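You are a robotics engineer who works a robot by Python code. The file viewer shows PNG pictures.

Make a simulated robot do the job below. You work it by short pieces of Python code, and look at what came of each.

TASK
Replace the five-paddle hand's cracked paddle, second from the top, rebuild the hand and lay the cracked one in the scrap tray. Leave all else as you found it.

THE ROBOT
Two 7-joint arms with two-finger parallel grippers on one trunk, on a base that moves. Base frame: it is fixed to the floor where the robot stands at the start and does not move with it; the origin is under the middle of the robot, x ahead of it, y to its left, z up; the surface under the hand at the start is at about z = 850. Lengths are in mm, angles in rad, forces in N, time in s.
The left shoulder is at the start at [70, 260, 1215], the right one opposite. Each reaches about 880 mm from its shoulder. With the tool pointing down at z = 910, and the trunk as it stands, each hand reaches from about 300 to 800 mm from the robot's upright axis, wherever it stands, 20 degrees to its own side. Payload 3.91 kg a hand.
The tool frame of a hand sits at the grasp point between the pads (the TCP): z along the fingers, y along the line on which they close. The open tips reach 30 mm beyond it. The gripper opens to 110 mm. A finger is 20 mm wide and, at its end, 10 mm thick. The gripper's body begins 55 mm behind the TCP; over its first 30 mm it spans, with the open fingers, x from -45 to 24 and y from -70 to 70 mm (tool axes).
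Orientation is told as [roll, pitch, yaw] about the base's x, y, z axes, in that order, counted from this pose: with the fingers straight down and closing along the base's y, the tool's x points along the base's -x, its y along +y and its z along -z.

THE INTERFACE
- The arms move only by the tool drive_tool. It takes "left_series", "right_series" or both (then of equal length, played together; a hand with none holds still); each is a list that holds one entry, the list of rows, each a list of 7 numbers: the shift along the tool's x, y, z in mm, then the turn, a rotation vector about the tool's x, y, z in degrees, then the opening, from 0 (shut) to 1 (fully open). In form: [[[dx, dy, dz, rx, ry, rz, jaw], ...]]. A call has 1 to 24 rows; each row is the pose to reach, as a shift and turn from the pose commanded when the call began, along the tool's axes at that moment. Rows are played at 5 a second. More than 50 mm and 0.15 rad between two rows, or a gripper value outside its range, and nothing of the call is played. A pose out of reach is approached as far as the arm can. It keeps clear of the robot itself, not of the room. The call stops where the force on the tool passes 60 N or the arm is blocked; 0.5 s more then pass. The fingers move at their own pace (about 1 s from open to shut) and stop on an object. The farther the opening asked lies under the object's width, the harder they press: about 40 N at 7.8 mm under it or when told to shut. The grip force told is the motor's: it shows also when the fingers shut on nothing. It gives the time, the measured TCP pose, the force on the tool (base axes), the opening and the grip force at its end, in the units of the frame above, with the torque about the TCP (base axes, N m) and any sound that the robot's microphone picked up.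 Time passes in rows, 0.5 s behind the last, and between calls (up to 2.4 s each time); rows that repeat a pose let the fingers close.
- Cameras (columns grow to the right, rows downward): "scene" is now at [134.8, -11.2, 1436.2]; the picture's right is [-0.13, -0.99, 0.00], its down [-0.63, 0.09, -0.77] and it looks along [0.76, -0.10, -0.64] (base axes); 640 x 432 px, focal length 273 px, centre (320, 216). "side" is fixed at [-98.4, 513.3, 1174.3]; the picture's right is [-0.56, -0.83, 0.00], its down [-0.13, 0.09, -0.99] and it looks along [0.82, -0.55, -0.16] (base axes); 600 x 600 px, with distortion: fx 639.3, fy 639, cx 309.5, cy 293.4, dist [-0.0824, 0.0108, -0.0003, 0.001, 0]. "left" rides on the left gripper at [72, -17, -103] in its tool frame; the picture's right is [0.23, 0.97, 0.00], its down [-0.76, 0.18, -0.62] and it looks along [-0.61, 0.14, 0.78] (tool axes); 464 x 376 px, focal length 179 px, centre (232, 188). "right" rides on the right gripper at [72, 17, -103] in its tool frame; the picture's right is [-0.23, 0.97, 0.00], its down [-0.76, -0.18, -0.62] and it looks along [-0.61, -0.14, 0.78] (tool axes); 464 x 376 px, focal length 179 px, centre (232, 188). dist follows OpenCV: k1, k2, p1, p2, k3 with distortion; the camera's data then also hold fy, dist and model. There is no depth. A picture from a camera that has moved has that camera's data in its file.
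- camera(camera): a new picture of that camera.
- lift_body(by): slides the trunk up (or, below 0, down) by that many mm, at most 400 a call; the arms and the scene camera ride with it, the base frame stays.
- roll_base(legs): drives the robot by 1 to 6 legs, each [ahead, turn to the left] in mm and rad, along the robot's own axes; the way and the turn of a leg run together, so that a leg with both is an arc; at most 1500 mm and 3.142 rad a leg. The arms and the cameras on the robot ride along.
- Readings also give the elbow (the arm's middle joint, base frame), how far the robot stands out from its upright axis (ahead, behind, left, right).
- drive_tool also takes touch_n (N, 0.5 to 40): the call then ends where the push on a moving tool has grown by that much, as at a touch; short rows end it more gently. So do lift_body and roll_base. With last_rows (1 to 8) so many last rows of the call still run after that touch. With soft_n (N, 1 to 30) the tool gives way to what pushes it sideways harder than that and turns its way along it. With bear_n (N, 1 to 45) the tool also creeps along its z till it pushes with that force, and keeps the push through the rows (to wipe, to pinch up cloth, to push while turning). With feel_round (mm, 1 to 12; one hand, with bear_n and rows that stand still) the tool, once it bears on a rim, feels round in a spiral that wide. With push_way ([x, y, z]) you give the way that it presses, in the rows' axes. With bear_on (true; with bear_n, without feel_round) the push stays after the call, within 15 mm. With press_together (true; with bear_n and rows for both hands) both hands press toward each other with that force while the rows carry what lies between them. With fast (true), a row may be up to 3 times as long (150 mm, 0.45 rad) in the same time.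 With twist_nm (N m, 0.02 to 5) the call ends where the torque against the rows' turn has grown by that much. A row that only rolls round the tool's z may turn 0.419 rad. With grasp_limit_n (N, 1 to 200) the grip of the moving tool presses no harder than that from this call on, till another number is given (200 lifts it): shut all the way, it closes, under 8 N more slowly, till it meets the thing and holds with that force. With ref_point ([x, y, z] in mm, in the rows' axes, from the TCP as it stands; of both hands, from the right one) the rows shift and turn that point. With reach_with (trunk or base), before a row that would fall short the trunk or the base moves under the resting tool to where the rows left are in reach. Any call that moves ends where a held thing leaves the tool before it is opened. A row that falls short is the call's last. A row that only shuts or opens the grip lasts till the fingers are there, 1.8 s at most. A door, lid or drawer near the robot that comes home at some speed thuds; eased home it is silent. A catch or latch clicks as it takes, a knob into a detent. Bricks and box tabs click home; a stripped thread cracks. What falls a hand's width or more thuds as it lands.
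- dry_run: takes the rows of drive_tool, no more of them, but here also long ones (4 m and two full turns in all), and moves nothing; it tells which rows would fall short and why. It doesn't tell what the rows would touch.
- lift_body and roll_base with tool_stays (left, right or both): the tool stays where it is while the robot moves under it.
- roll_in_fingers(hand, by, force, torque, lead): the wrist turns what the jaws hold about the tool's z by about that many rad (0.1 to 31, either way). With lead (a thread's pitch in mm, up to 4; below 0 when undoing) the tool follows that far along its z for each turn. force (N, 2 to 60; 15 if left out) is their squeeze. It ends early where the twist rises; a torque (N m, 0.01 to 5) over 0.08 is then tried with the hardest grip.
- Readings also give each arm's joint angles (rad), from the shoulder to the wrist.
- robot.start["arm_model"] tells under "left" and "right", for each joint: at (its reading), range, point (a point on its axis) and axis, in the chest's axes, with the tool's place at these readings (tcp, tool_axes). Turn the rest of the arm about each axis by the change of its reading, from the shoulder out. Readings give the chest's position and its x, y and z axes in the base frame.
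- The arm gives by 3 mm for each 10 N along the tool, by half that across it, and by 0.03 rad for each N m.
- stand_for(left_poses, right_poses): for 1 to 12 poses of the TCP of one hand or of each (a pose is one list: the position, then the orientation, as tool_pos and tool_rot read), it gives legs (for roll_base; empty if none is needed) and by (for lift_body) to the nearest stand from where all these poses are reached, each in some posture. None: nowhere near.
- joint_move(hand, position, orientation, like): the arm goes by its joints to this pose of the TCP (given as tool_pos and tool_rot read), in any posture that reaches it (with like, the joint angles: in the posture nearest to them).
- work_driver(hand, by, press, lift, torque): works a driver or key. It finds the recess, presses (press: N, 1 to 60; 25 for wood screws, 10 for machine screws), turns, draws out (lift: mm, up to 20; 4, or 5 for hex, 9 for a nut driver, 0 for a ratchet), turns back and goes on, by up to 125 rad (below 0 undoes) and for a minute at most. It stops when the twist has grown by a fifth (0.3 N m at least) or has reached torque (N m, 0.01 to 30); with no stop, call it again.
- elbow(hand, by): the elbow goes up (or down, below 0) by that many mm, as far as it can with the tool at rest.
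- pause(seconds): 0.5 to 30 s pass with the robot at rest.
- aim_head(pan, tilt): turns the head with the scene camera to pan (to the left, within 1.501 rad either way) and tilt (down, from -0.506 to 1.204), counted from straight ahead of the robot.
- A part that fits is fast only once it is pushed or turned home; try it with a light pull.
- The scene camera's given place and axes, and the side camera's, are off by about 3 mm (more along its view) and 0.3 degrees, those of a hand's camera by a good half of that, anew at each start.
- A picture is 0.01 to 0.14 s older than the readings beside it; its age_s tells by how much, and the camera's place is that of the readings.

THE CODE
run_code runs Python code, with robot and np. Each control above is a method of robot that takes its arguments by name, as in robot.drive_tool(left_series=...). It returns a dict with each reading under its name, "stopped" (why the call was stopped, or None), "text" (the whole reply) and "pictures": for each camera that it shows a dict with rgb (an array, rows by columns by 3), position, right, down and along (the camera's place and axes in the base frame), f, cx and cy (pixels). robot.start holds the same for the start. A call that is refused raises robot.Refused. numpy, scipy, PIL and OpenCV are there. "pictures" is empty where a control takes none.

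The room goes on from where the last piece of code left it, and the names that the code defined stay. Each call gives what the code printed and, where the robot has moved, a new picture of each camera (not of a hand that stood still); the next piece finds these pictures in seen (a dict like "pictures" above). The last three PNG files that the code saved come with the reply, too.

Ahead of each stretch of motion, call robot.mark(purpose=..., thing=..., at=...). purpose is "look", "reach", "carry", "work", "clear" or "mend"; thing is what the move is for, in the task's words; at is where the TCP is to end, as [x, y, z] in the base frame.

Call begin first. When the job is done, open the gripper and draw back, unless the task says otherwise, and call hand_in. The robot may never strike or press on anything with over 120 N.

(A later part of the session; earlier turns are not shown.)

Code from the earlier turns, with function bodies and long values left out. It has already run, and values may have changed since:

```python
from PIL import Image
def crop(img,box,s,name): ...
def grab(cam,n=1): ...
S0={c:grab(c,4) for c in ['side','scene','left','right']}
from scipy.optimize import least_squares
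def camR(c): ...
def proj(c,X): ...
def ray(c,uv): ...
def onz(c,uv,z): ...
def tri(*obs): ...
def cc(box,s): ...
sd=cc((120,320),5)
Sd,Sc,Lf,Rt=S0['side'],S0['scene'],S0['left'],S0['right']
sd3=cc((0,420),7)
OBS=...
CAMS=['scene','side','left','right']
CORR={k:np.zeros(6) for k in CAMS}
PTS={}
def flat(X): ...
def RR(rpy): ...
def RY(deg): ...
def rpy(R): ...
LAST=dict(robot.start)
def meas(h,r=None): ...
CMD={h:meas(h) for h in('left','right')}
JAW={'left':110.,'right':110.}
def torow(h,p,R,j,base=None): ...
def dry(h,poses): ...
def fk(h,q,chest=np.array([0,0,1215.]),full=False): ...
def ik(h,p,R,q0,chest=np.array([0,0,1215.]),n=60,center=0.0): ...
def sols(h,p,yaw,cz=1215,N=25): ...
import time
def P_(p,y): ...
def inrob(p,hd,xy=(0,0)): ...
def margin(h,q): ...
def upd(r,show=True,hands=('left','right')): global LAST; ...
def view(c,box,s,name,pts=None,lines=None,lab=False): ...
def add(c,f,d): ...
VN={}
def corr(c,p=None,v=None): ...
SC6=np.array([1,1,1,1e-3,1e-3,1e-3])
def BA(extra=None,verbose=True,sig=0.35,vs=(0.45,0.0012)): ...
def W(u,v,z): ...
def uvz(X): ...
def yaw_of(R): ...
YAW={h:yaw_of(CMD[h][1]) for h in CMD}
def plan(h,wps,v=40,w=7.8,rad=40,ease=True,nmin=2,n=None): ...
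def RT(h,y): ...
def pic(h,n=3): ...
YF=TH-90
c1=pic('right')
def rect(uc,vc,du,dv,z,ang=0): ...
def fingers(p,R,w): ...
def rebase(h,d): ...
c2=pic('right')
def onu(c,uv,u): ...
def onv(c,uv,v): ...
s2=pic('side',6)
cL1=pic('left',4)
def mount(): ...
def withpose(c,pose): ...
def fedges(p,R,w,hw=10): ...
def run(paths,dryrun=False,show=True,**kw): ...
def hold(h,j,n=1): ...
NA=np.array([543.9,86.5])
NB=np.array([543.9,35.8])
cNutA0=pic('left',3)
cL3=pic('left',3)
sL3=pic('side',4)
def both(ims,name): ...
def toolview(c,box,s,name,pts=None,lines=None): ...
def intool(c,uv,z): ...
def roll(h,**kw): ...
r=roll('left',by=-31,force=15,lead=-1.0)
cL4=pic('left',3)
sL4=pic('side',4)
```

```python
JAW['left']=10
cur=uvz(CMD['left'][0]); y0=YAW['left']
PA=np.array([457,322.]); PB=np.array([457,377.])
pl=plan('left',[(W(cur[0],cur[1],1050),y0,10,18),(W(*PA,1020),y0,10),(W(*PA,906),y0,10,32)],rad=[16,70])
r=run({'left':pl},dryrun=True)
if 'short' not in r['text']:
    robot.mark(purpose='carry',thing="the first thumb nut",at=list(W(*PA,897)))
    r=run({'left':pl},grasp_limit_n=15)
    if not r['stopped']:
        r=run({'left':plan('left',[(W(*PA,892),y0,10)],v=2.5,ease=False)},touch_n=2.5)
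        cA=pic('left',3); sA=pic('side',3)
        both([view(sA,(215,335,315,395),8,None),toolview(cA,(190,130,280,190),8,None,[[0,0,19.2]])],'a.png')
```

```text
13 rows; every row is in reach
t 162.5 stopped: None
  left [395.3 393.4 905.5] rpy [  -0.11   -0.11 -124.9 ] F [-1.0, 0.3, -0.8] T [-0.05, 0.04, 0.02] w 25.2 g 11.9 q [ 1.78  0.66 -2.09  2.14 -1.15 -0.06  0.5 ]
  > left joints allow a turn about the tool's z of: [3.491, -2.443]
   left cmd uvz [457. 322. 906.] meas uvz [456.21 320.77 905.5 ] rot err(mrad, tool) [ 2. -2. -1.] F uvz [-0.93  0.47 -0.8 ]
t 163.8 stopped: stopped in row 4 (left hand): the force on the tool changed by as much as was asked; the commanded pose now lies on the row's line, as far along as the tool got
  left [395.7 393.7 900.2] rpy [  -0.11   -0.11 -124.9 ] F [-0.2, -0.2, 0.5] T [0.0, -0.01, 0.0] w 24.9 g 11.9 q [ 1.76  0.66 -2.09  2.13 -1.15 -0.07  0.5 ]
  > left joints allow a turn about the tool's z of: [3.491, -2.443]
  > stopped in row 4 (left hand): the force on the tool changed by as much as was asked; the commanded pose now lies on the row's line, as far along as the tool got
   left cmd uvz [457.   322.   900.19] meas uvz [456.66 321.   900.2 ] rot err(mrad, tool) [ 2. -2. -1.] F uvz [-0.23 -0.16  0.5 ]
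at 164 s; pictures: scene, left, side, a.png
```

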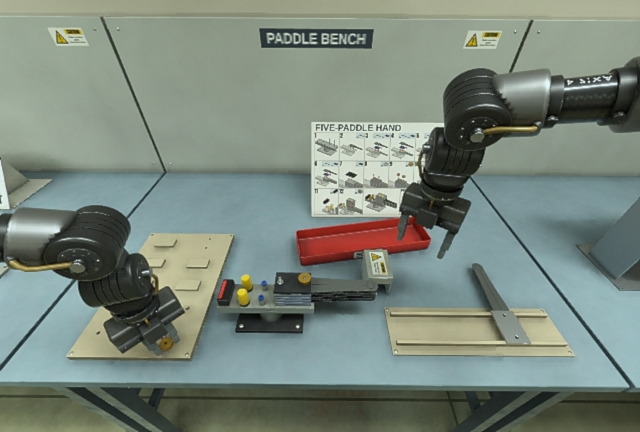

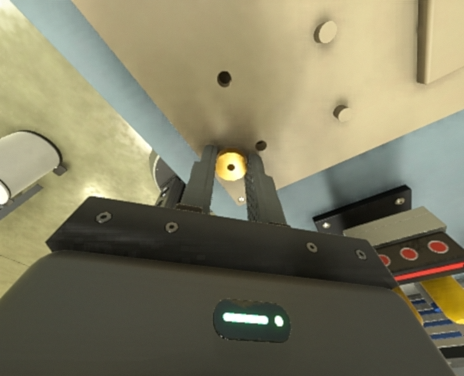

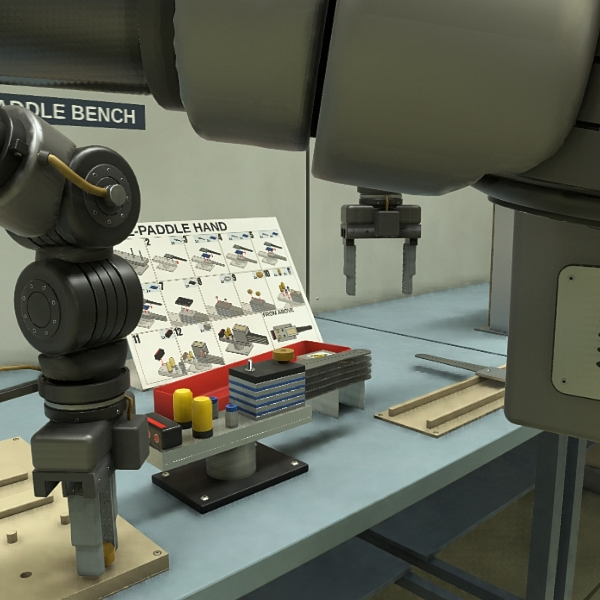

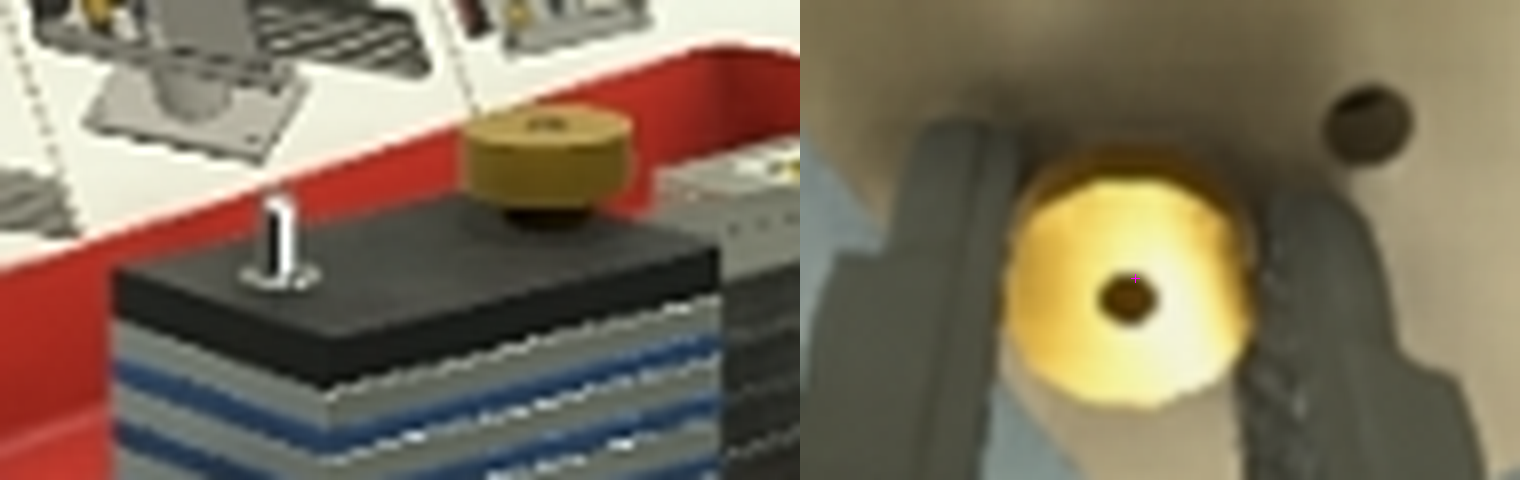

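```python
def circ(u,v,r,z,n=24): return [W(u+r*np.cos(a),v+r*np.sin(a),z) for a in np.linspace(0,2*np.pi,n+1)]
view(sA,(60,520,140,595),14,'a.png',None,[circ(457,321.5,6.5,865),circ(457,321.5,13,868.5),circ(457,321.5,13,878.5)]+fedges(*CMD['left'],25))
# board height in the tool frame from the left camera, using known hole positions
f=cc((0,0),1)
d=corr(withpose(cA,CMD['left']))
view(withpose(cA,CMD['left']),(200,10,370,215),5,'b.png',PTS)
```

```text
at 164 s; pictures: a.png, b.png
```

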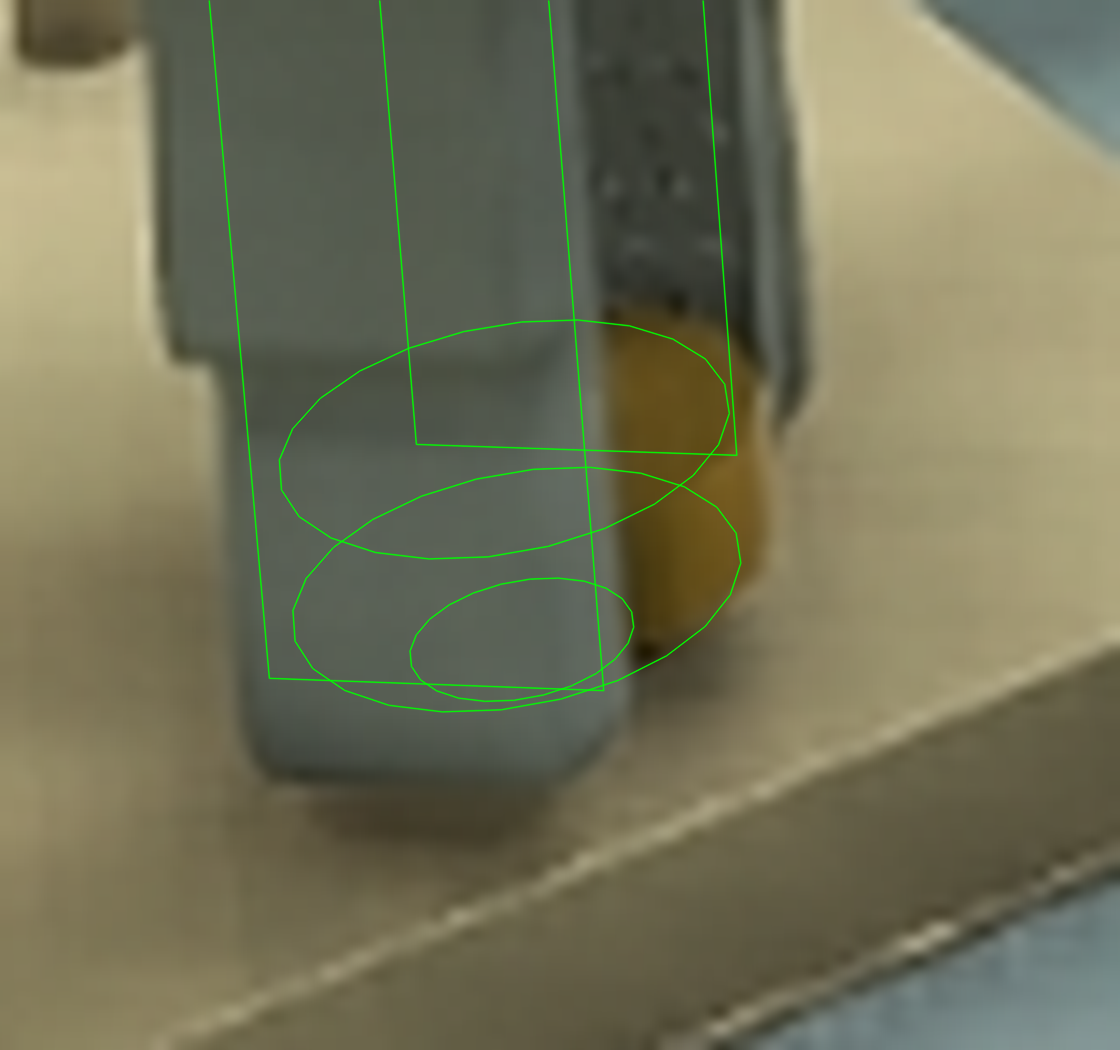

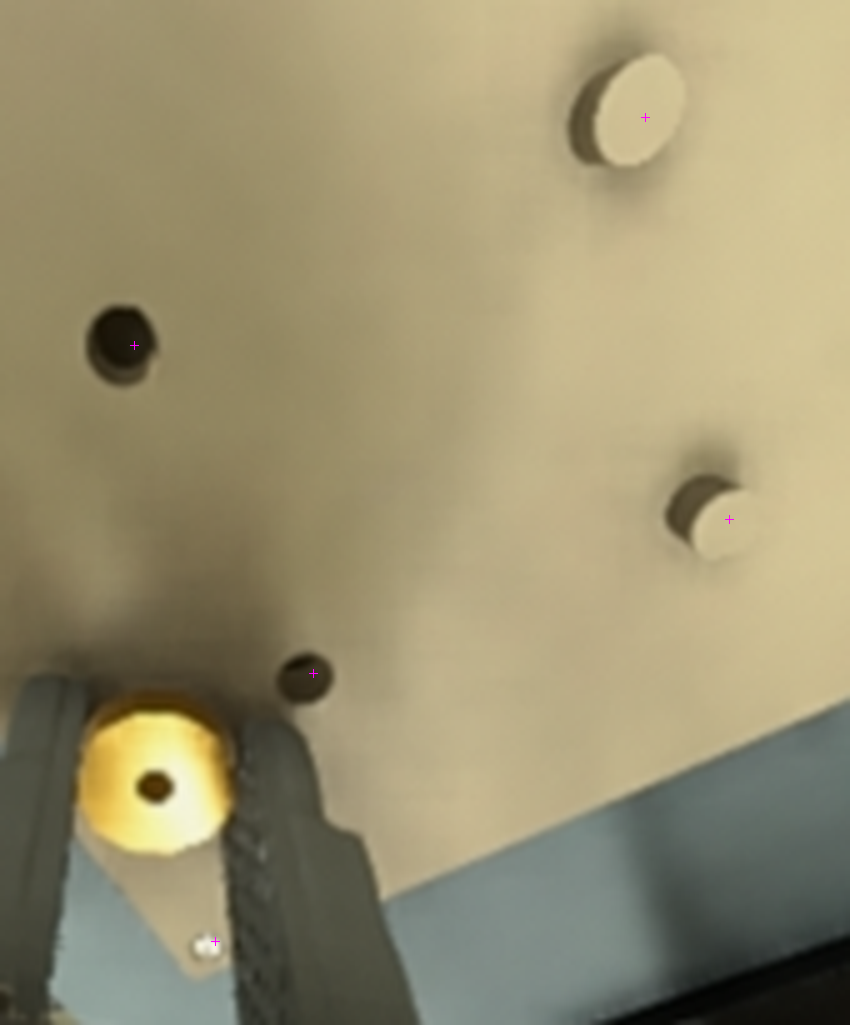

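```python
add(cA,cc((200,10),5),dict(h2=(121,345),h1=(305,679),pin2=(640,110),pin1=(724,524),bdNR=(206,946)))
add(cL3,cc((0,30),3.3),dict(scrNL=(988,96),scrNR=(649,215),blueN=(886,271),blueF=(906,388),sh1=(1321,511),sh2=(1303,560),pin1=(1428,90),nutB=(571,495),rkNL=(123,249)))
NUTPARK={'A':(uvz(CMD['left'][0]).copy(),YAW['left'],cA)}
y0=YAW['left']
pre=[np.r_[W(*PA,899.7),y0,37]]*2
robot.mark(purpose='clear',thing="the first thumb nut",at=list(W(*PA,940)))
save=(CMD['left'],JAW['left']); CMD['left']=(W(*PA,899.7),CMD['left'][1]); JAW['left']=37
pl=pre+plan('left',[(W(*PA,1035),y0-5,38,32),(W(NB[0]+0.3,NB[1]+1,1050),-168,38),(W(NB[0]+0.3,NB[1]+1,1024),-170.25,38,16)],rad=[75,20])
CMD['left'],JAW['left']=save
r=run({'left':pl},dryrun=True)
if 'short' not in r['text']:
    robot.mark(purpose='reach',thing="the second thumb nut",at=list(W(*NB,1003.5)))
    r=run({'left':pl})
    cB1=pic('left',3); sB1=pic('side',3)
    view(withpose(cB1,CMD['left']),(140,70,320,220),7,'a.png',[W(*NB,984.3),W(*NA,984),PTS['blueN'],PTS['blueF']],[rect(543.9,61.2,50,74,969.5)])
    view(sB1,(0,520,180,600),7,'b.png')
```

```text
16 rows; every row is in reach
t 167.7 stopped: None
  left [ 530.2  126.6 1022.4] rpy [  -0.11   -0.23 -170.34] F [-0.4, 0.3, 0.0] T [0.02, -0.01, -0.03] w 36.9 g 0.1 q [ 1.97 -0.1  -1.92  1.6  -1.18  0.39 -0.01]
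  > left joints allow a turn about the tool's z of: [3.316, -2.967]
   left cmd uvz [ 544.2   36.8 1024. ] meas uvz [ 543.98   34.98 1022.4 ] rot err(mrad, tool) [ 2.   -4.    1.58] F uvz [-0.34  0.36  0.  ]
at 168 s; pictures: scene, left, side, a.png, b.png
```

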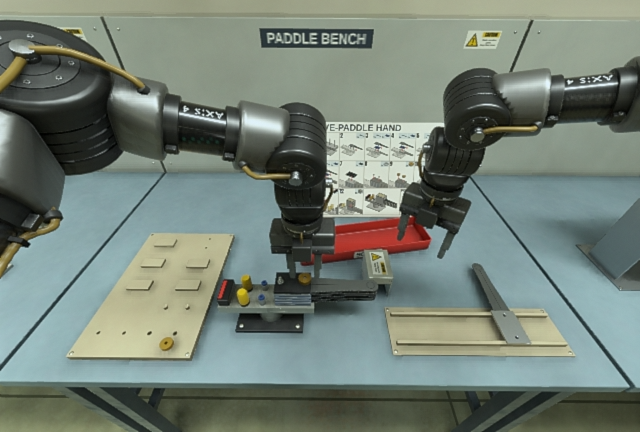

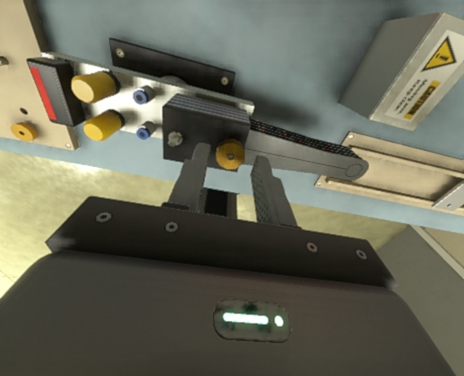

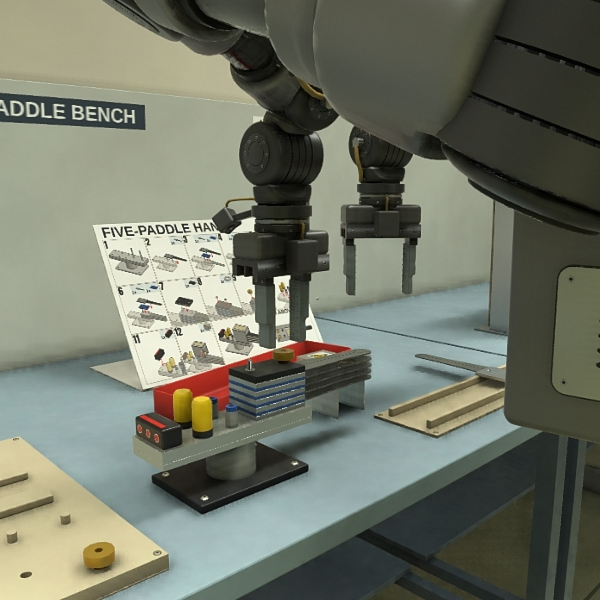

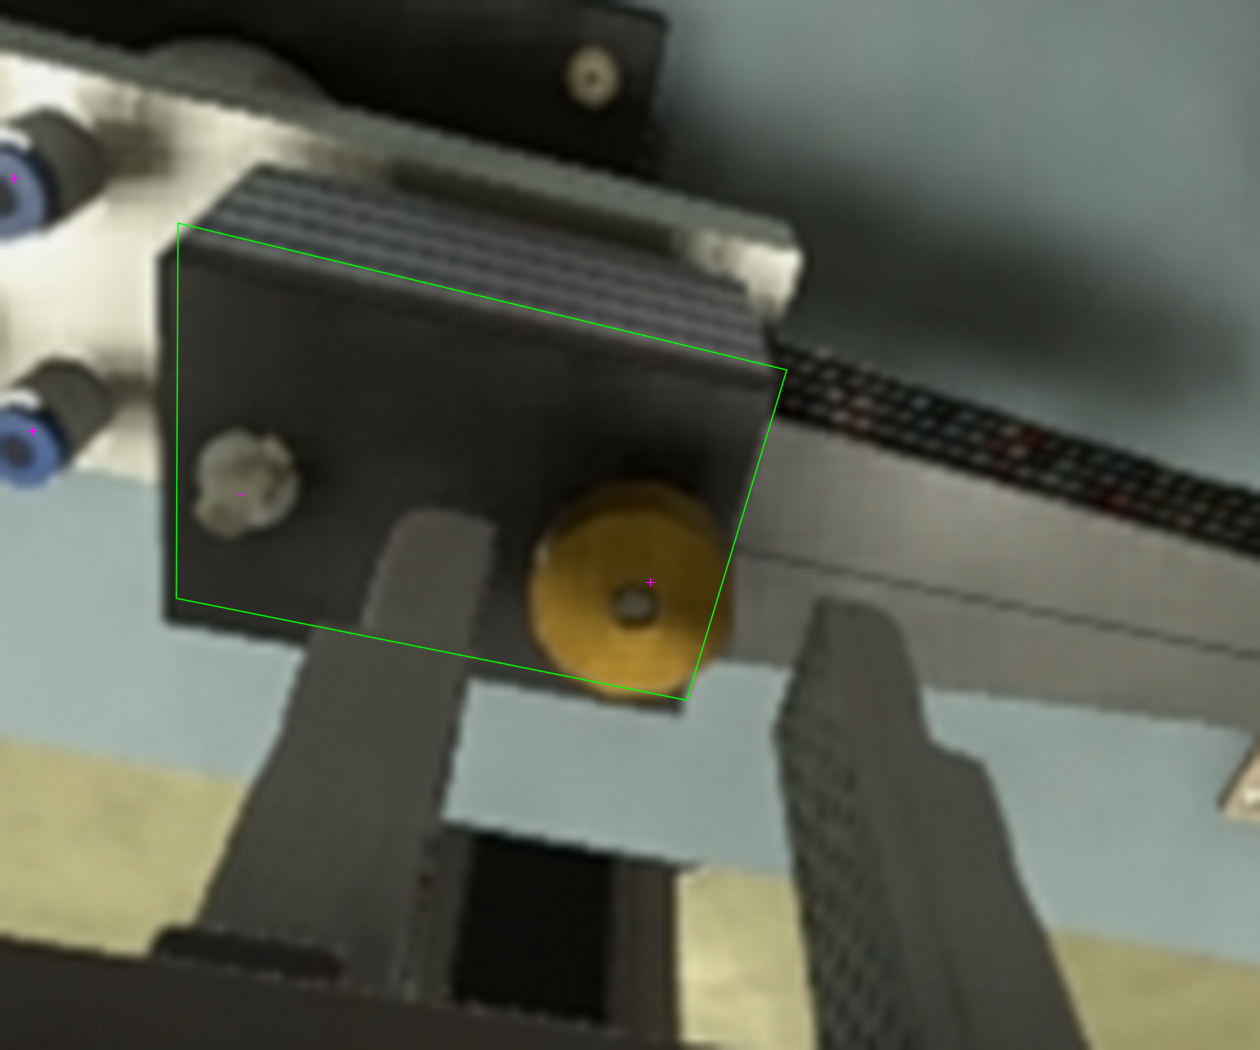

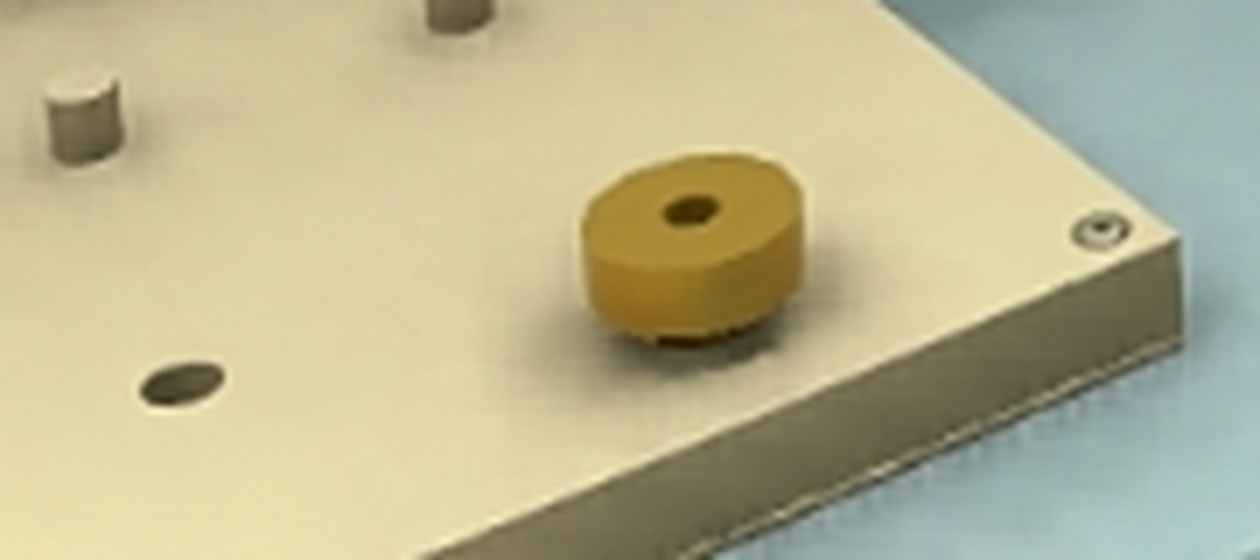

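```python
MNT=mount()
add(cB1,cc((140,70),7),dict(nutB=(634,604),blueF=(4,197),blueN=(18,452),scrFR=(592,77)))
add(Sd,sd3,dict(scrFL=(1160,380))); add(Sd,sd,dict(scrFR=(678,622))); OBS['scrFR'].pop()
FING=[]  # (hand,w,sy,sx,uv)
f=cc((150,130),9); FING+=[('left',48.1,1,1,f(1025,240)),('left',48.1,1,-1,f(960,403))]
f=cc((90,115),5.5); FING+=[('left',110,1,1,f(1148,271)),('left',110,1,-1,f(1097,369)),('left',110,-1,1,f(401,110)),('left',110,-1,-1,f(401,228))]
f=cc((140,0),5); FING+=[('right',83.8,1,1,f(726,692)),('right',83.8,1,-1,f(730,800)),('right',83.8,-1,1,f(207,803)),('right',83.8,-1,-1,f(249,893))]
def tcam(h,p=None):
    t,Q=MNT[h]; c={k:S0[h][k] for k in('f','cx','cy','name')}; c['position']=t; c['right'],c['down'],c['along']=Q
    return corr(c,p,np.zeros(6))
def fuse(c):
    # average the camera's own reading with the tool reading
    if c['name'] not in('left','right') or 'meas' not in c: return c
    d=withpose(c,c['meas']); e=dict(c); e['position']=(d['position']+c['position'])/2
    Uu,_,Vv=np.linalg.svd(camR(c)+camR(d)); e['right'],e['down'],e['along']=Uu@Vv; return e
FP=np.array([9.,0.6,30.])
def BA(extra=None,verbose=True,sig=0.35,vs=(0.55,0.0016)):
    global FP
    names=[k for k in OBS if len(OBS[k])>1]; ni={k:i for i,k in enumerate(names)}
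    views={}
    for k in names:
        for c,uv in OBS[k]:
            if id(c) not in views: views[id(c)]=[fuse(c),[],[]]
            views[id(c)][1].append(ni[k]); views[id(c)][2].append(uv)
    vk=list(views); nv=len(vk); o=27+6*nv
    X0=np.array([PTS[k] if k in PTS else tri(*[(corr(c),uv) for c,uv in OBS[k]])[0] for k in names])
    def res(x):
        cp={k:x[6*i:6*i+6]*SC6 for i,k in enumerate(CAMS)}; X=x[o:].reshape(-1,3); r=[]; a,b,zt=x[24:27]
        for j,k in enumerate(vk):
            c,ii,uv=views[k]; v=x[27+6*j:33+6*j]*SC6
            r.append(((proj(corr(c,cp[c['name']],v),X[ii])-np.array(uv))/sig).ravel())
            r.append(v/np.array([vs[0]]*3+[vs[1]]*3)/(0.05 if c['name']=='side' else 1))
        for k in CAMS:
            s=0.6 if k in('left','right') else 1
            r.append(cp[k]/(s*np.array([2.5,2.5,4,.005,.005,.005])))
        tc={h:tcam(h,cp[h]) for h in('left','right')}
        for h,w,sy,sx,uv in FING: r.append((proj(tc[h],[sx*a,sy*(w/2+b),zt])-uv)/0.6)
        r.append([(zt-29.8)/0.4])
        if extra: r.append(np.array(extra(dict(zip(names,X)))))
        return np.concatenate(r)
    x0=np.concatenate([np.concatenate([CORR[k]/SC6 for k in CAMS]),FP,np.zeros(6*nv),X0.ravel()])
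    s=least_squares(res,x0,loss='soft_l1',f_scale=2,max_nfev=20)
    for i,k in enumerate(CAMS): CORR[k]=s.x[6*i:6*i+6]*SC6
    FP=s.x[24:27]; VN.clear()
    for j,k in enumerate(vk): SOLV[k]=corr(views[k][0],None,s.x[27+6*j:33+6*j]*SC6)
    for k,X in zip(names,s.x[o:].reshape(-1,3)):
        PTS[k]=X
        if verbose is True or (verbose and k in verbose): print(k,uvz(X),'maxres',np.abs(np.concatenate([proj(SOLV[id(c)],X)-uv for c,uv in OBS[k]])).max().round(2))
    for k in CAMS: print(k,CORR[k]/SC6)
    print('finger',FP,[np.round(proj(tcam(h),[sx*FP[0],sy*(w/2+FP[1]),FP[2]])-uv,1).tolist() for h,w,sy,sx,uv in FING])
SOLV={}
t0=time.time(); BA(flat); print(time.time()-t0)
def toolpose(c):
    # tool pose from the solved camera pose
    s=SOLV[id(c)]; t=tcam(c['name']); R=camR(s).T@camR(t); return s['position']-R@t['position'],R
for c in (cL1,cA,cL3,cB1,c1,c2): print(c['name'],uvz(toolpose(c)[0]),uvz(c['meas'][0]),uvz(c['cmd'][0]))
print('nut in tool',onz(tcam('left'),cc((200,130),11)(350,393),19.2))
```

```text
mount 16 [  72.17  -17.04 -102.51] [0.74 0.96 0.99] [ 22.78  97.37  -0.02 -76.14  17.81 -62.34 -60.69  14.21  78.19]
scrNL [504.67 179.78 858.89] maxres 0.33
scrNR [504.67  53.88 858.93] maxres 0.36
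covNL [515.16 104.07 993.57] maxres 0.98
covNR [514.87  18.31 993.47] maxres 0.89
covFL [571.13 104.9  993.64] maxres 0.71
blueN [524.95 127.57 941.07] maxres 0.71
blueF [560.63 127.41 941.07] maxres 0.67
tip [ 544.08 -101.74  958.97] maxres 0.32
rkNL [ 454.11 -154.66  852.51] maxres 0.56
rkFL [ 551.25 -155.36  852.45] maxres 0.3
rkNR [ 456.14 -522.07  852.43] maxres 0.67
rkFR [ 551.85 -522.13  852.5 ] maxres 0.44
spN [ 478.83 -413.69  870.55] maxres 0.25
spF [ 529.57 -413.22  870.56] maxres 0.22
h1 [482.88 316.94 864.07] maxres 0.21
h2 [482.85 372.04 864.06] maxres 0.19
h3 [482.91 426.9  864.1 ] maxres 0.2
sh1 [734.65 331.78 864.1 ] maxres 0.26
sh2 [770.62 331.45 864.08] maxres 0.39
bdNR [439.99 273.89 863.96] maxres 0.35
bdFR [785.44 274.24 864.03] maxres 0.23
pin1 [542.94 311.72 872.58] maxres 0.63
pin2 [543.39 361.77 872.41] maxres 0.52
covFR [569.46  20.03 996.77] maxres 0.31
trFL [782.88  75.51 888.05] maxres 0.24
trFR [ 840.93 -286.19  897.54] maxres 0.1
nutA [542.94  87.02 983.17] maxres 0.17
nutB [542.75  36.01 983.11] maxres 0.65
scene [ 0.2   3.93 -0.23  5.27 -3.83  4.39]
side [ 0.19  0.53 -0.82  1.95  1.83  0.41]
left [ 0.14 -0.8   0.53 -4.62 -0.78 -0.15]
right [-1.52 -1.04  0.02 -0.19 -0.02  1.67]
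finger [ 9.44  0.75 29.64] [[0.0, -0.0], [0.1, 0.5], [-0.0, -0.2], [-0.2, -0.4], [-0.0, -0.0], [0.1, 0.2], [-0.1, 0.1], [0.2, -0.4], [0.0, -0.1], [-0.0, -0.2]]
4.429251670837402
left [ 544.62   87.24 1029.16] [ 543.13   87.28 1029.  ] [ 543.5   86.5 1030. ]
left [457.1  320.26 899.19] [456.66 321.   900.2 ] [457.   322.   900.19]
left [ 542.68   88.15 1006.46] [ 543.23   89.09 1006.6 ] [ 543.23   89.09 1006.6 ]
left [ 544.58   35.51 1022.47] [ 543.98   34.98 1022.4 ] [ 544.2   36.8 1024. ]
right [ 544.16   59.36 1040.4 ] [ 544.19   59.2  1039.6 ] [ 543.6   61.  1040. ]
right [ 543.13   61.43 1087.96] [ 542.75   62.08 1087.7 ] [ 543.4   61.  1088. ]
nut in tool [ 1.2 -0.3 19.2]
at 168 s; pictures: none, as the robot has not moved
```

```python
def setcmd(h,p): CMD[h]=(np.array(p,float),CMD[h][1])
setcmd('left',toolpose(cB1)[0])
NA=np.array([542.9,86.9]); NB=np.array([542.9,36.0])
pl=plan('left',[(W(*NB,1002.8),-170.25,36)],v=12)+[np.r_[W(*NB,1002.8),-170.25,15]]
r=run({'left':pl},grasp_limit_n=25)
cB2=pic('left',3)
toolview(cB2,(200,130,270,195),11,'a.png',[[0,0,19.7]])
F=np.array(r['left_wrist_force'])
if np.linalg.norm(F)<8 and not r['stopped']:
    robot.mark(purpose='work',thing="the second thumb nut",at=list(W(*NB,1014)))
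    r=roll('left',by=-31,force=25,torque=1.0,lead=-1.0)
```

```text
t 169.5 stopped: None
  left [ 527.2  128.4 1003. ] rpy [  -0.23   -0.23 -170.23] F [-1.5, 2.4, 1.5] T [-0.07, -0.04, -0.05] w 25.1 g 23.0 q [ 1.94 -0.1  -1.93  1.61 -1.17  0.36  0.  ]
  > left joints allow a turn about the tool's z of: [3.316, -2.967]
   left cmd uvz [ 542.9   36.  1002.8] meas uvz [ 541.33   37.26 1003.  ] rot err(mrad, tool) [ 4.   -4.   -0.42] F uvz [-1.07  2.62  1.5 ]
t 241.8 stopped: None
  left [ 529.   128.1 1006.2] rpy [ -0.4   -0.46 -19.77] F [-0.6, 0.2, 0.1] T [0.0, -0.02, 0.01] w 39.1 g 0.1 q [ 1.76 -0.06 -1.65  1.55 -1.48  0.18  2.53]
  > fingers rolled: -18.326
  > strokes: 7
[ 543.05   36.66 1006.2 ]
at 242 s; pictures: scene, left, side, a.png
```

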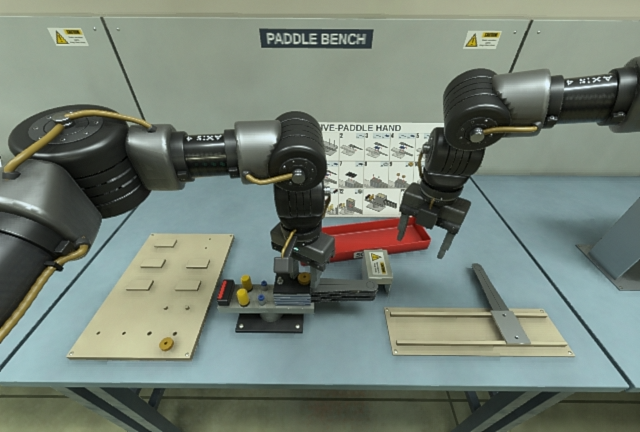

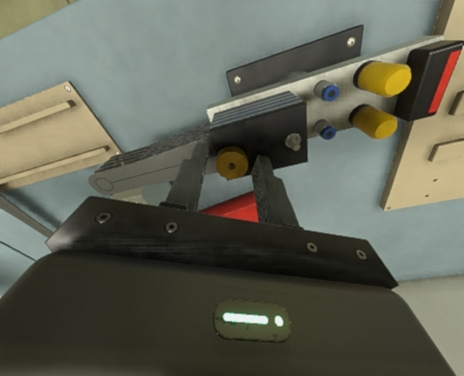

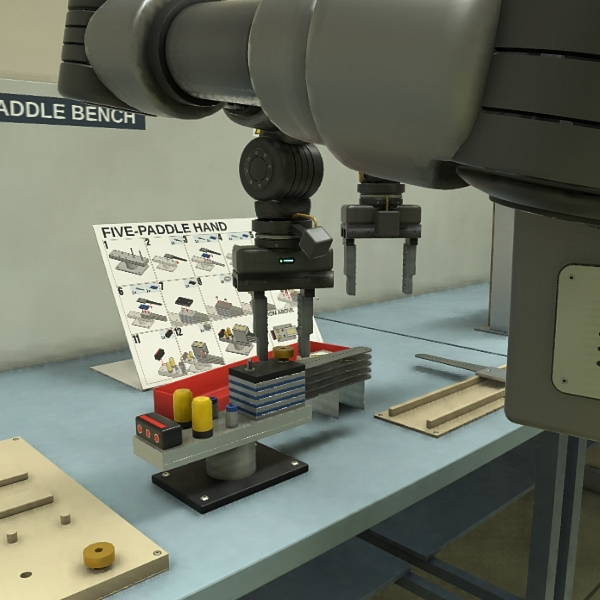

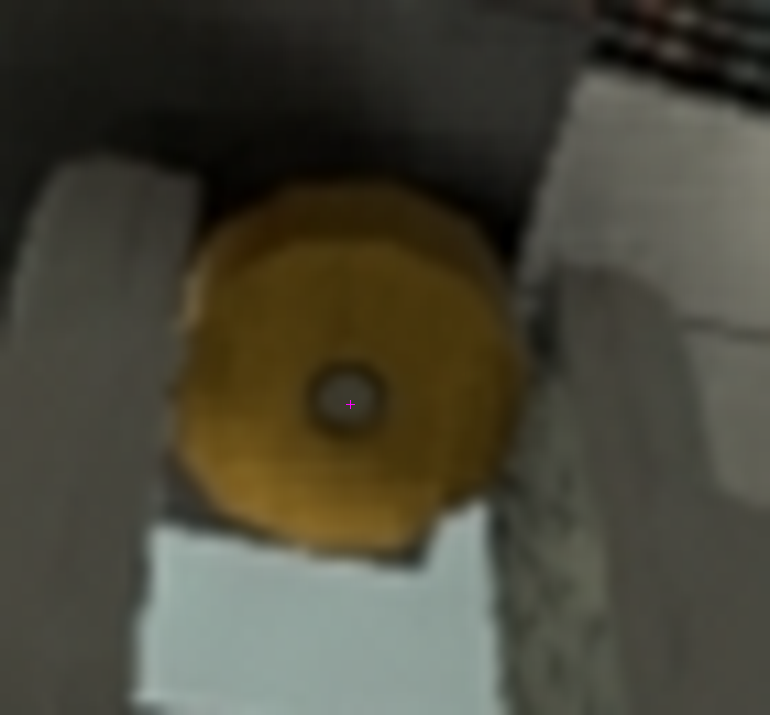

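```python
cB3=pic('left',3)
r=roll('left',by=-31,force=15,lead=-1.0)
cB4=pic('left',3); sB4=pic('side',4)
both([view(sB4,(232,322,310,380),10,None),toolview(cB4,(200,137,270,195),10,None,[[0,0,19.7]])],'a.png')
```

```text
t 286.3 stopped: it has come off its thread and is still held
  left [ 528.4  127.7 1013.1] rpy [ -0.11  -0.06 -19.42] F [0.1, 0.1, -0.3] T [0.03, -0.03, -0.04] w 25.0 g 12.1 q [ 1.84 -0.07 -1.75  1.57 -1.38  0.27  2.56]
  > fingers rolled: -9.425
  > strokes: 4
  > stopped: it has come off its thread and is still held
[ 542.39   36.37 1013.1 ]
at 286 s; pictures: scene, left, side, a.png
```

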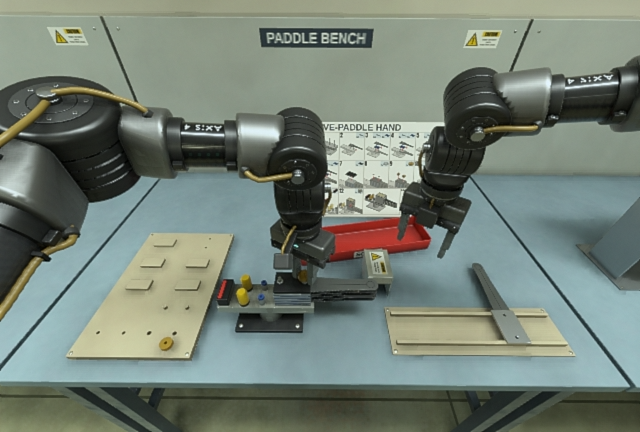

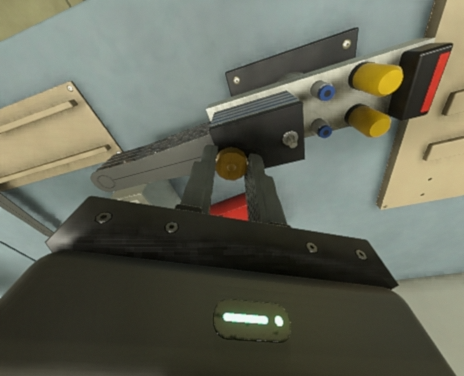

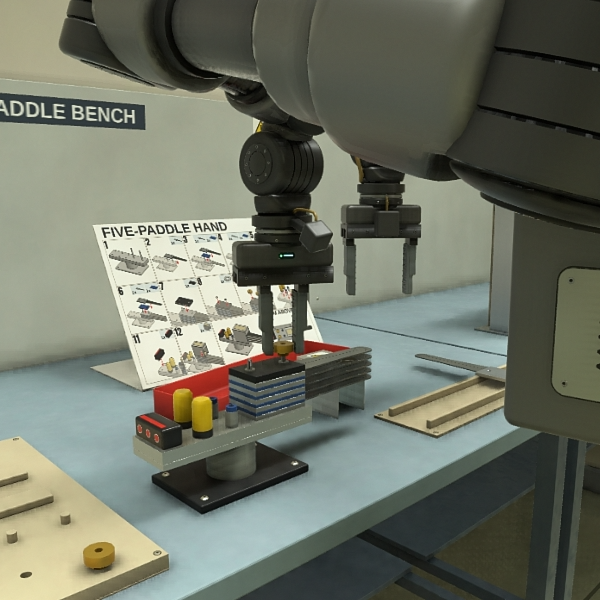

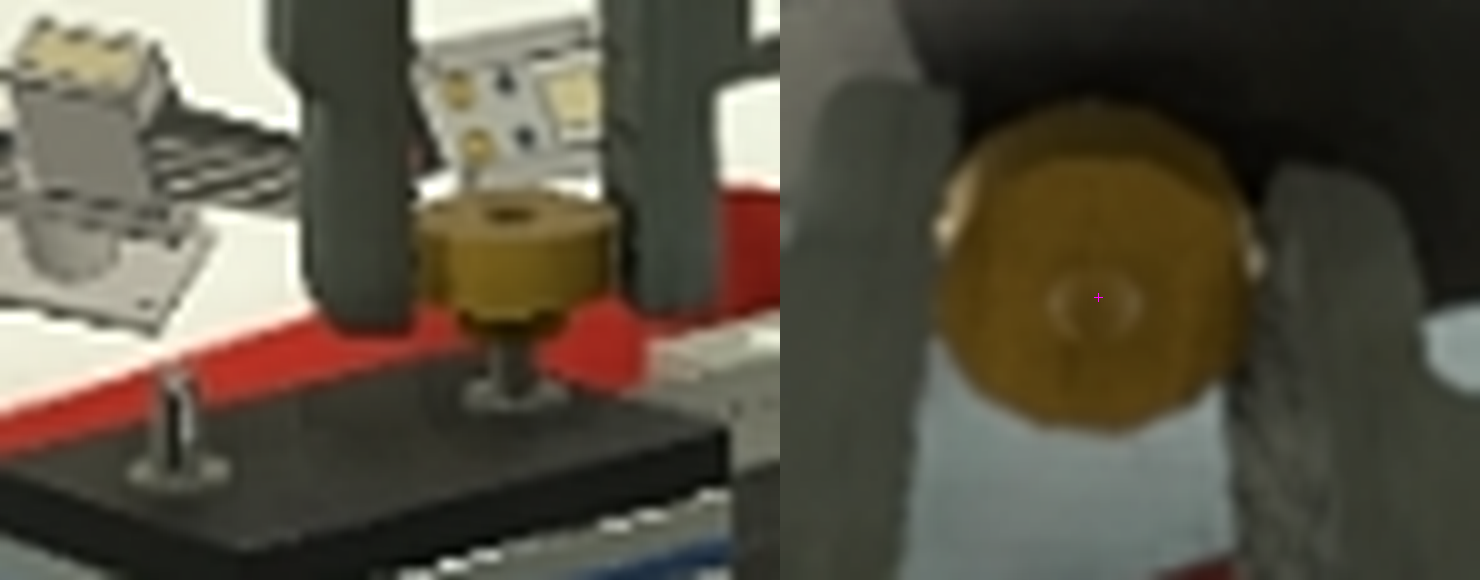

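```python
JAW['left']=10
cur=uvz(CMD['left'][0]); y0=YAW['left']
pl=plan('left',[(W(cur[0],cur[1],1052),y0,10,18),(W(*PB,1025),-55,10),(W(*PB,906),-60,10,32)],rad=[16,75])
r=run({'left':pl},dryrun=True)
if 'short' not in r['text']:
    robot.mark(purpose='carry',thing="the second thumb nut",at=list(W(*PB,899)))
    r=run({'left':pl},grasp_limit_n=15)
    if not r['stopped']:
        r=run({'left':plan('left',[(W(*PB,893),-60,10)],v=2.5,ease=False)},touch_n=2.5)
        cB=pic('left',3); sB=pic('side',4)
        view(sB,(222,342,314,426),14,'a.png')
        view(sB,(0,520,140,600),9,'b.png')
```

```text
15 rows; every row is in reach
t 289.8 stopped: None
  left [386.8 449.8 905.4] rpy [  0.11  -0.17 -59.99] F [0.1, -0.7, -1.5] T [0.03, 0.0, 0.0] w 25.0 g 11.2 q [ 1.83  0.79 -2.17  2.09 -1.12 -0.04  1.45]
  > left joints allow a turn about the tool's z of: [4.363, -1.571]
   left cmd uvz [457. 377. 906.] meas uvz [457.39 377.8  905.4 ] rot err(mrad, tool) [-2.  -3.  -0.2] F uvz [-0.02 -0.71 -1.5 ]
t 291.3 stopped: stopped in row 5 (left hand): the force on the tool changed by as much as was asked; the commanded pose now lies on the row's line, as far along as the tool got
  left [387.2 450.4 898.2] rpy [  0.    -0.17 -59.99] F [-0.3, 1.1, 0.1] T [0.03, -0.01, -0.02] w 25.0 g 12.3 q [ 1.81  0.79 -2.17  2.08 -1.11 -0.05  1.44]
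  > left joints allow a turn about the tool's z of: [4.363, -1.571]
  > stopped in row 5 (left hand): the force on the tool changed by as much as was asked; the commanded pose now lies on the row's line, as far along as the tool got
   left cmd uvz [457.   377.   898.21] meas uvz [457.88 378.32 898.2 ] rot err(mrad, tool) [-0.  -3.  -0.2] F uvz [-0.11  1.13  0.1 ]
at 291 s; pictures: scene, left, side, a.png, b.png
```

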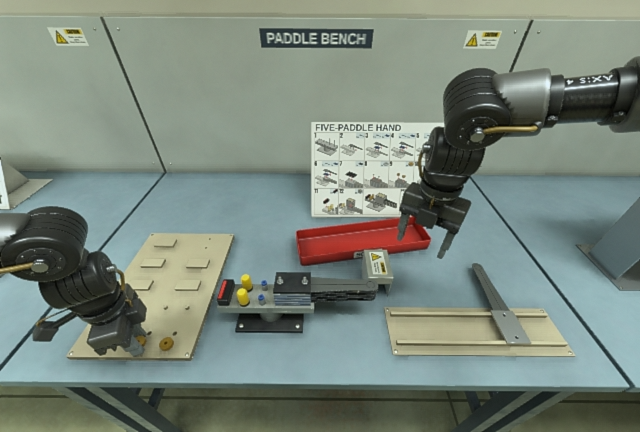

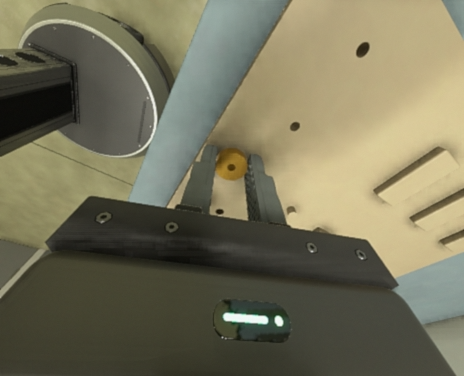

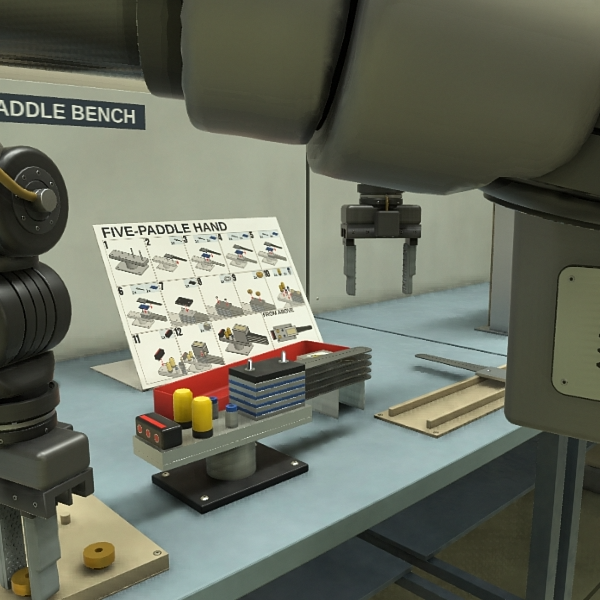

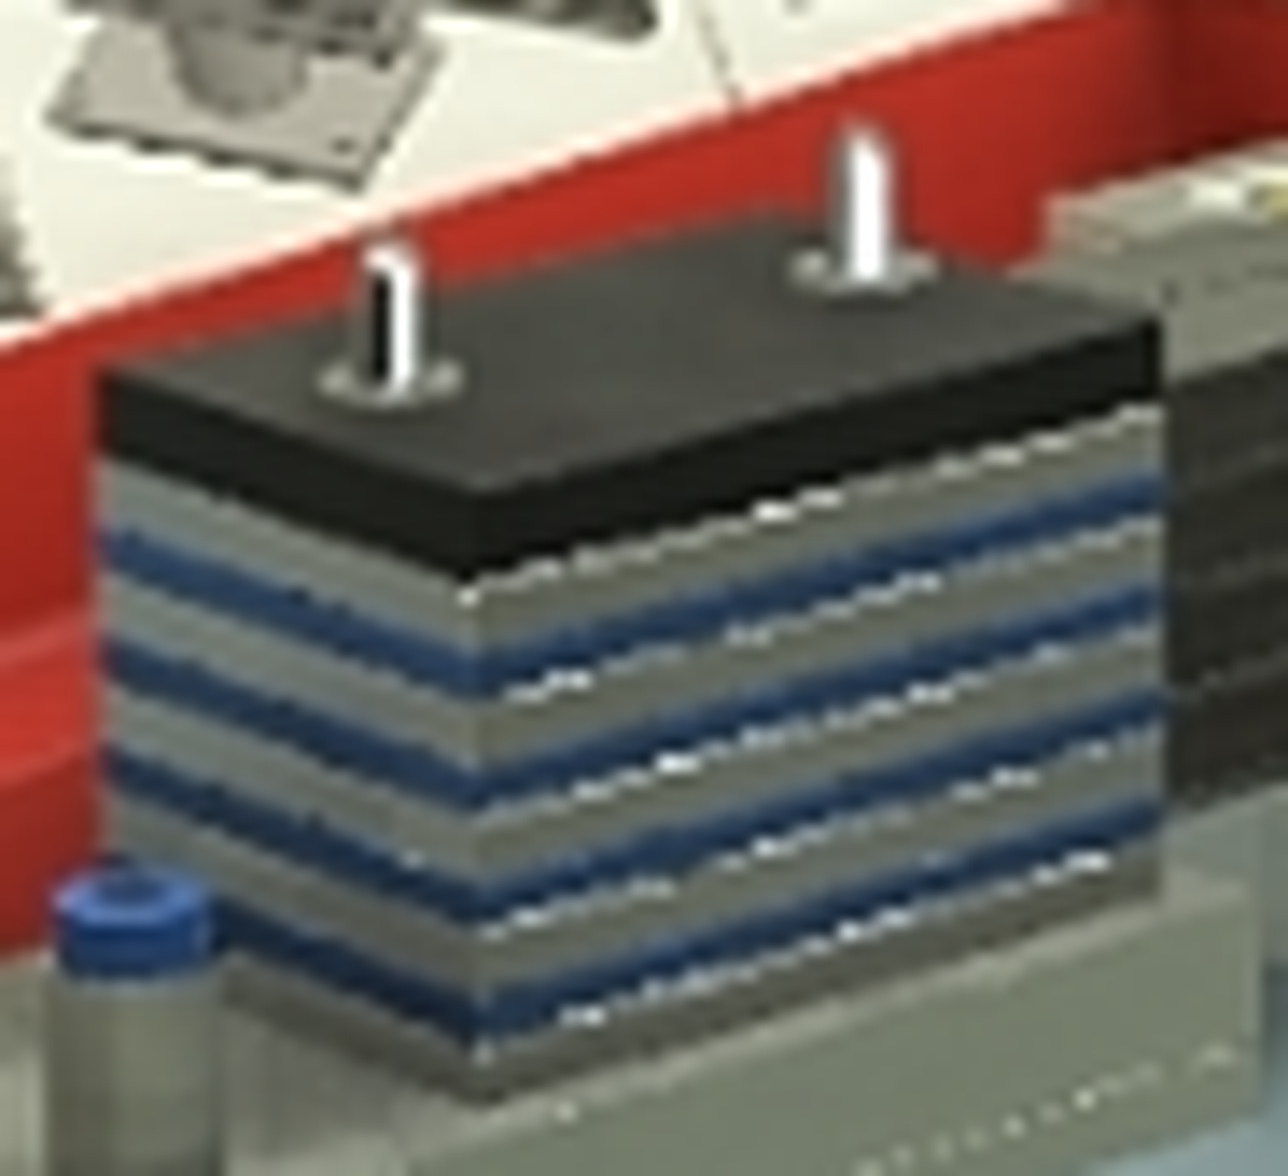

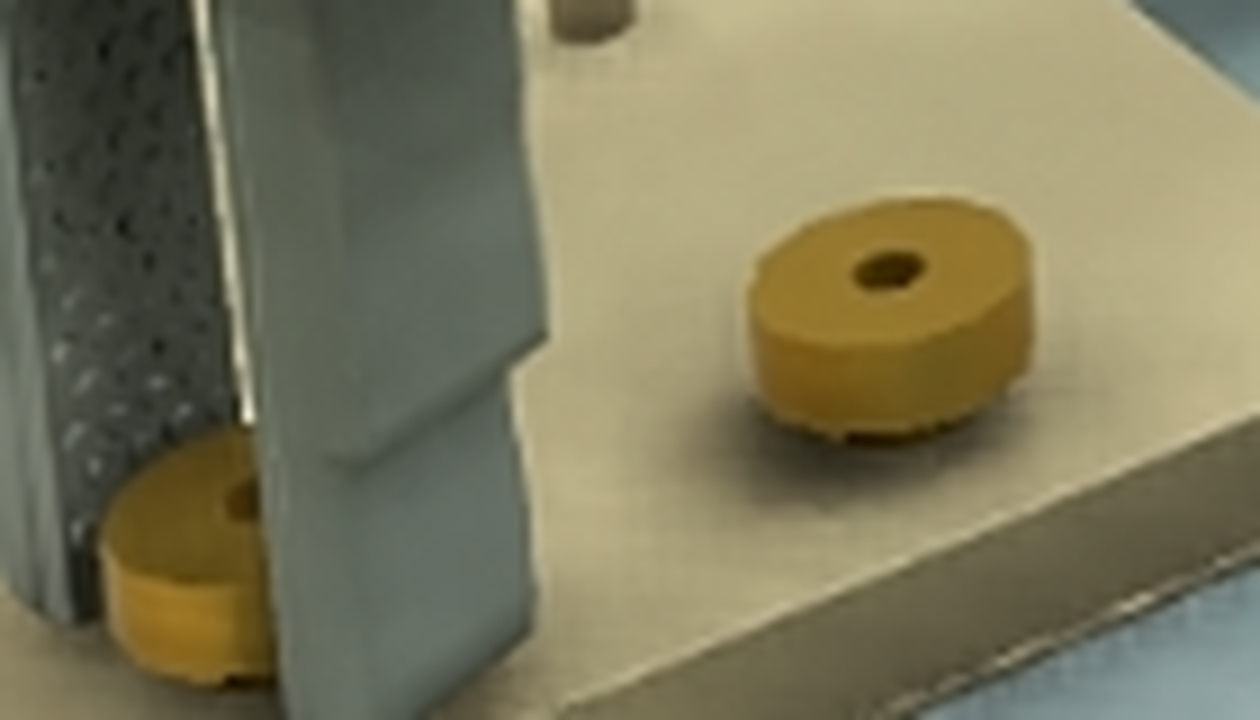

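```python
NUTPARK['B']=(uvz(CMD['left'][0]).copy(),YAW['left'],cB)
f=cc((222,342),14)
for n,uv in dict(plate_top=(470,490),plate_bot=(470,592),p5_bot=(472,655),s4_bot=(473,706),p4_bot=(474,768),bot=(482,1105)).items(): print(n,uvz(onu(sB,f(*uv),517.9)))
print('stud tops',uvz(onu(sB,f(390,236),542.9)),uvz(onu(sB,f(861,124),542.9)))
def planfrom(h,start,wps,**kw):
    save=(CMD[h],JAW[h],YAW[h]); CMD[h]=(start[:3].copy(),CMD[h][1]); JAW[h]=start[4]; YAW[h]=start[3]
    p=plan(h,wps,**kw); CMD[h],JAW[h],YAW[h]=save; return p
SC=np.array([542.9,61.5])
pre=[np.r_[W(*PB,898.0),-60,38]]*2
pl=pre+planfrom('left',pre[-1],[(W(*PB,1035),-62,42,32),(W(*SC,1055),YF,62),(W(*SC,1022),YF,62,18)],rad=[75,22])
r=run({'left':pl},dryrun=True)
if 'short' not in r['text']:
    robot.mark(purpose='reach',thing="the clamp plate, top paddle and spacer",at=list(W(*SC,983)))
    r=run({'left':pl})
    cS1=pic('left',4); sS1=pic('side',3)
    view(withpose(cS1,CMD['left']),(170,50,300,220),7,'a.png',[W(*NB,983),W(*NA,983),PTS['blueN'],PTS['blueF']],[rect(*SC,50,74,969.5)])
```

```text
plate_top [517.9   98.99 969.22]
plate_bot [517.9   99.16 960.93]
p5_bot [517.9   99.06 955.75]
s4_bot [517.9   99.05 951.55]
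p4_bot [517.9   99.05 946.45]
bot [517.9   98.83 918.36]
stud tops [542.9   86.8  982.55] [542.9   35.92 982.83]
17 rows; every row is in reach
t 295.6 stopped: None
  left [ 526.3  153.6 1022.8] rpy [  0.17   0.11 -80.39] F [-0.3, 0.0, -0.5] T [0.01, -0.03, -0.02] w 62.3 g 0.1 q [ 1.98 -0.03 -1.93  1.66 -1.17  0.37  1.56]
  > left joints allow a turn about the tool's z of: [4.887, -1.396]
   left cmd uvz [ 542.9   61.5 1022. ] meas uvz [ 544.71   62.25 1022.8 ] rot err(mrad, tool) [-3.    2.    2.38] F uvz [-0.3   0.05 -0.5 ]
at 296 s; pictures: scene, left, side, a.png
```

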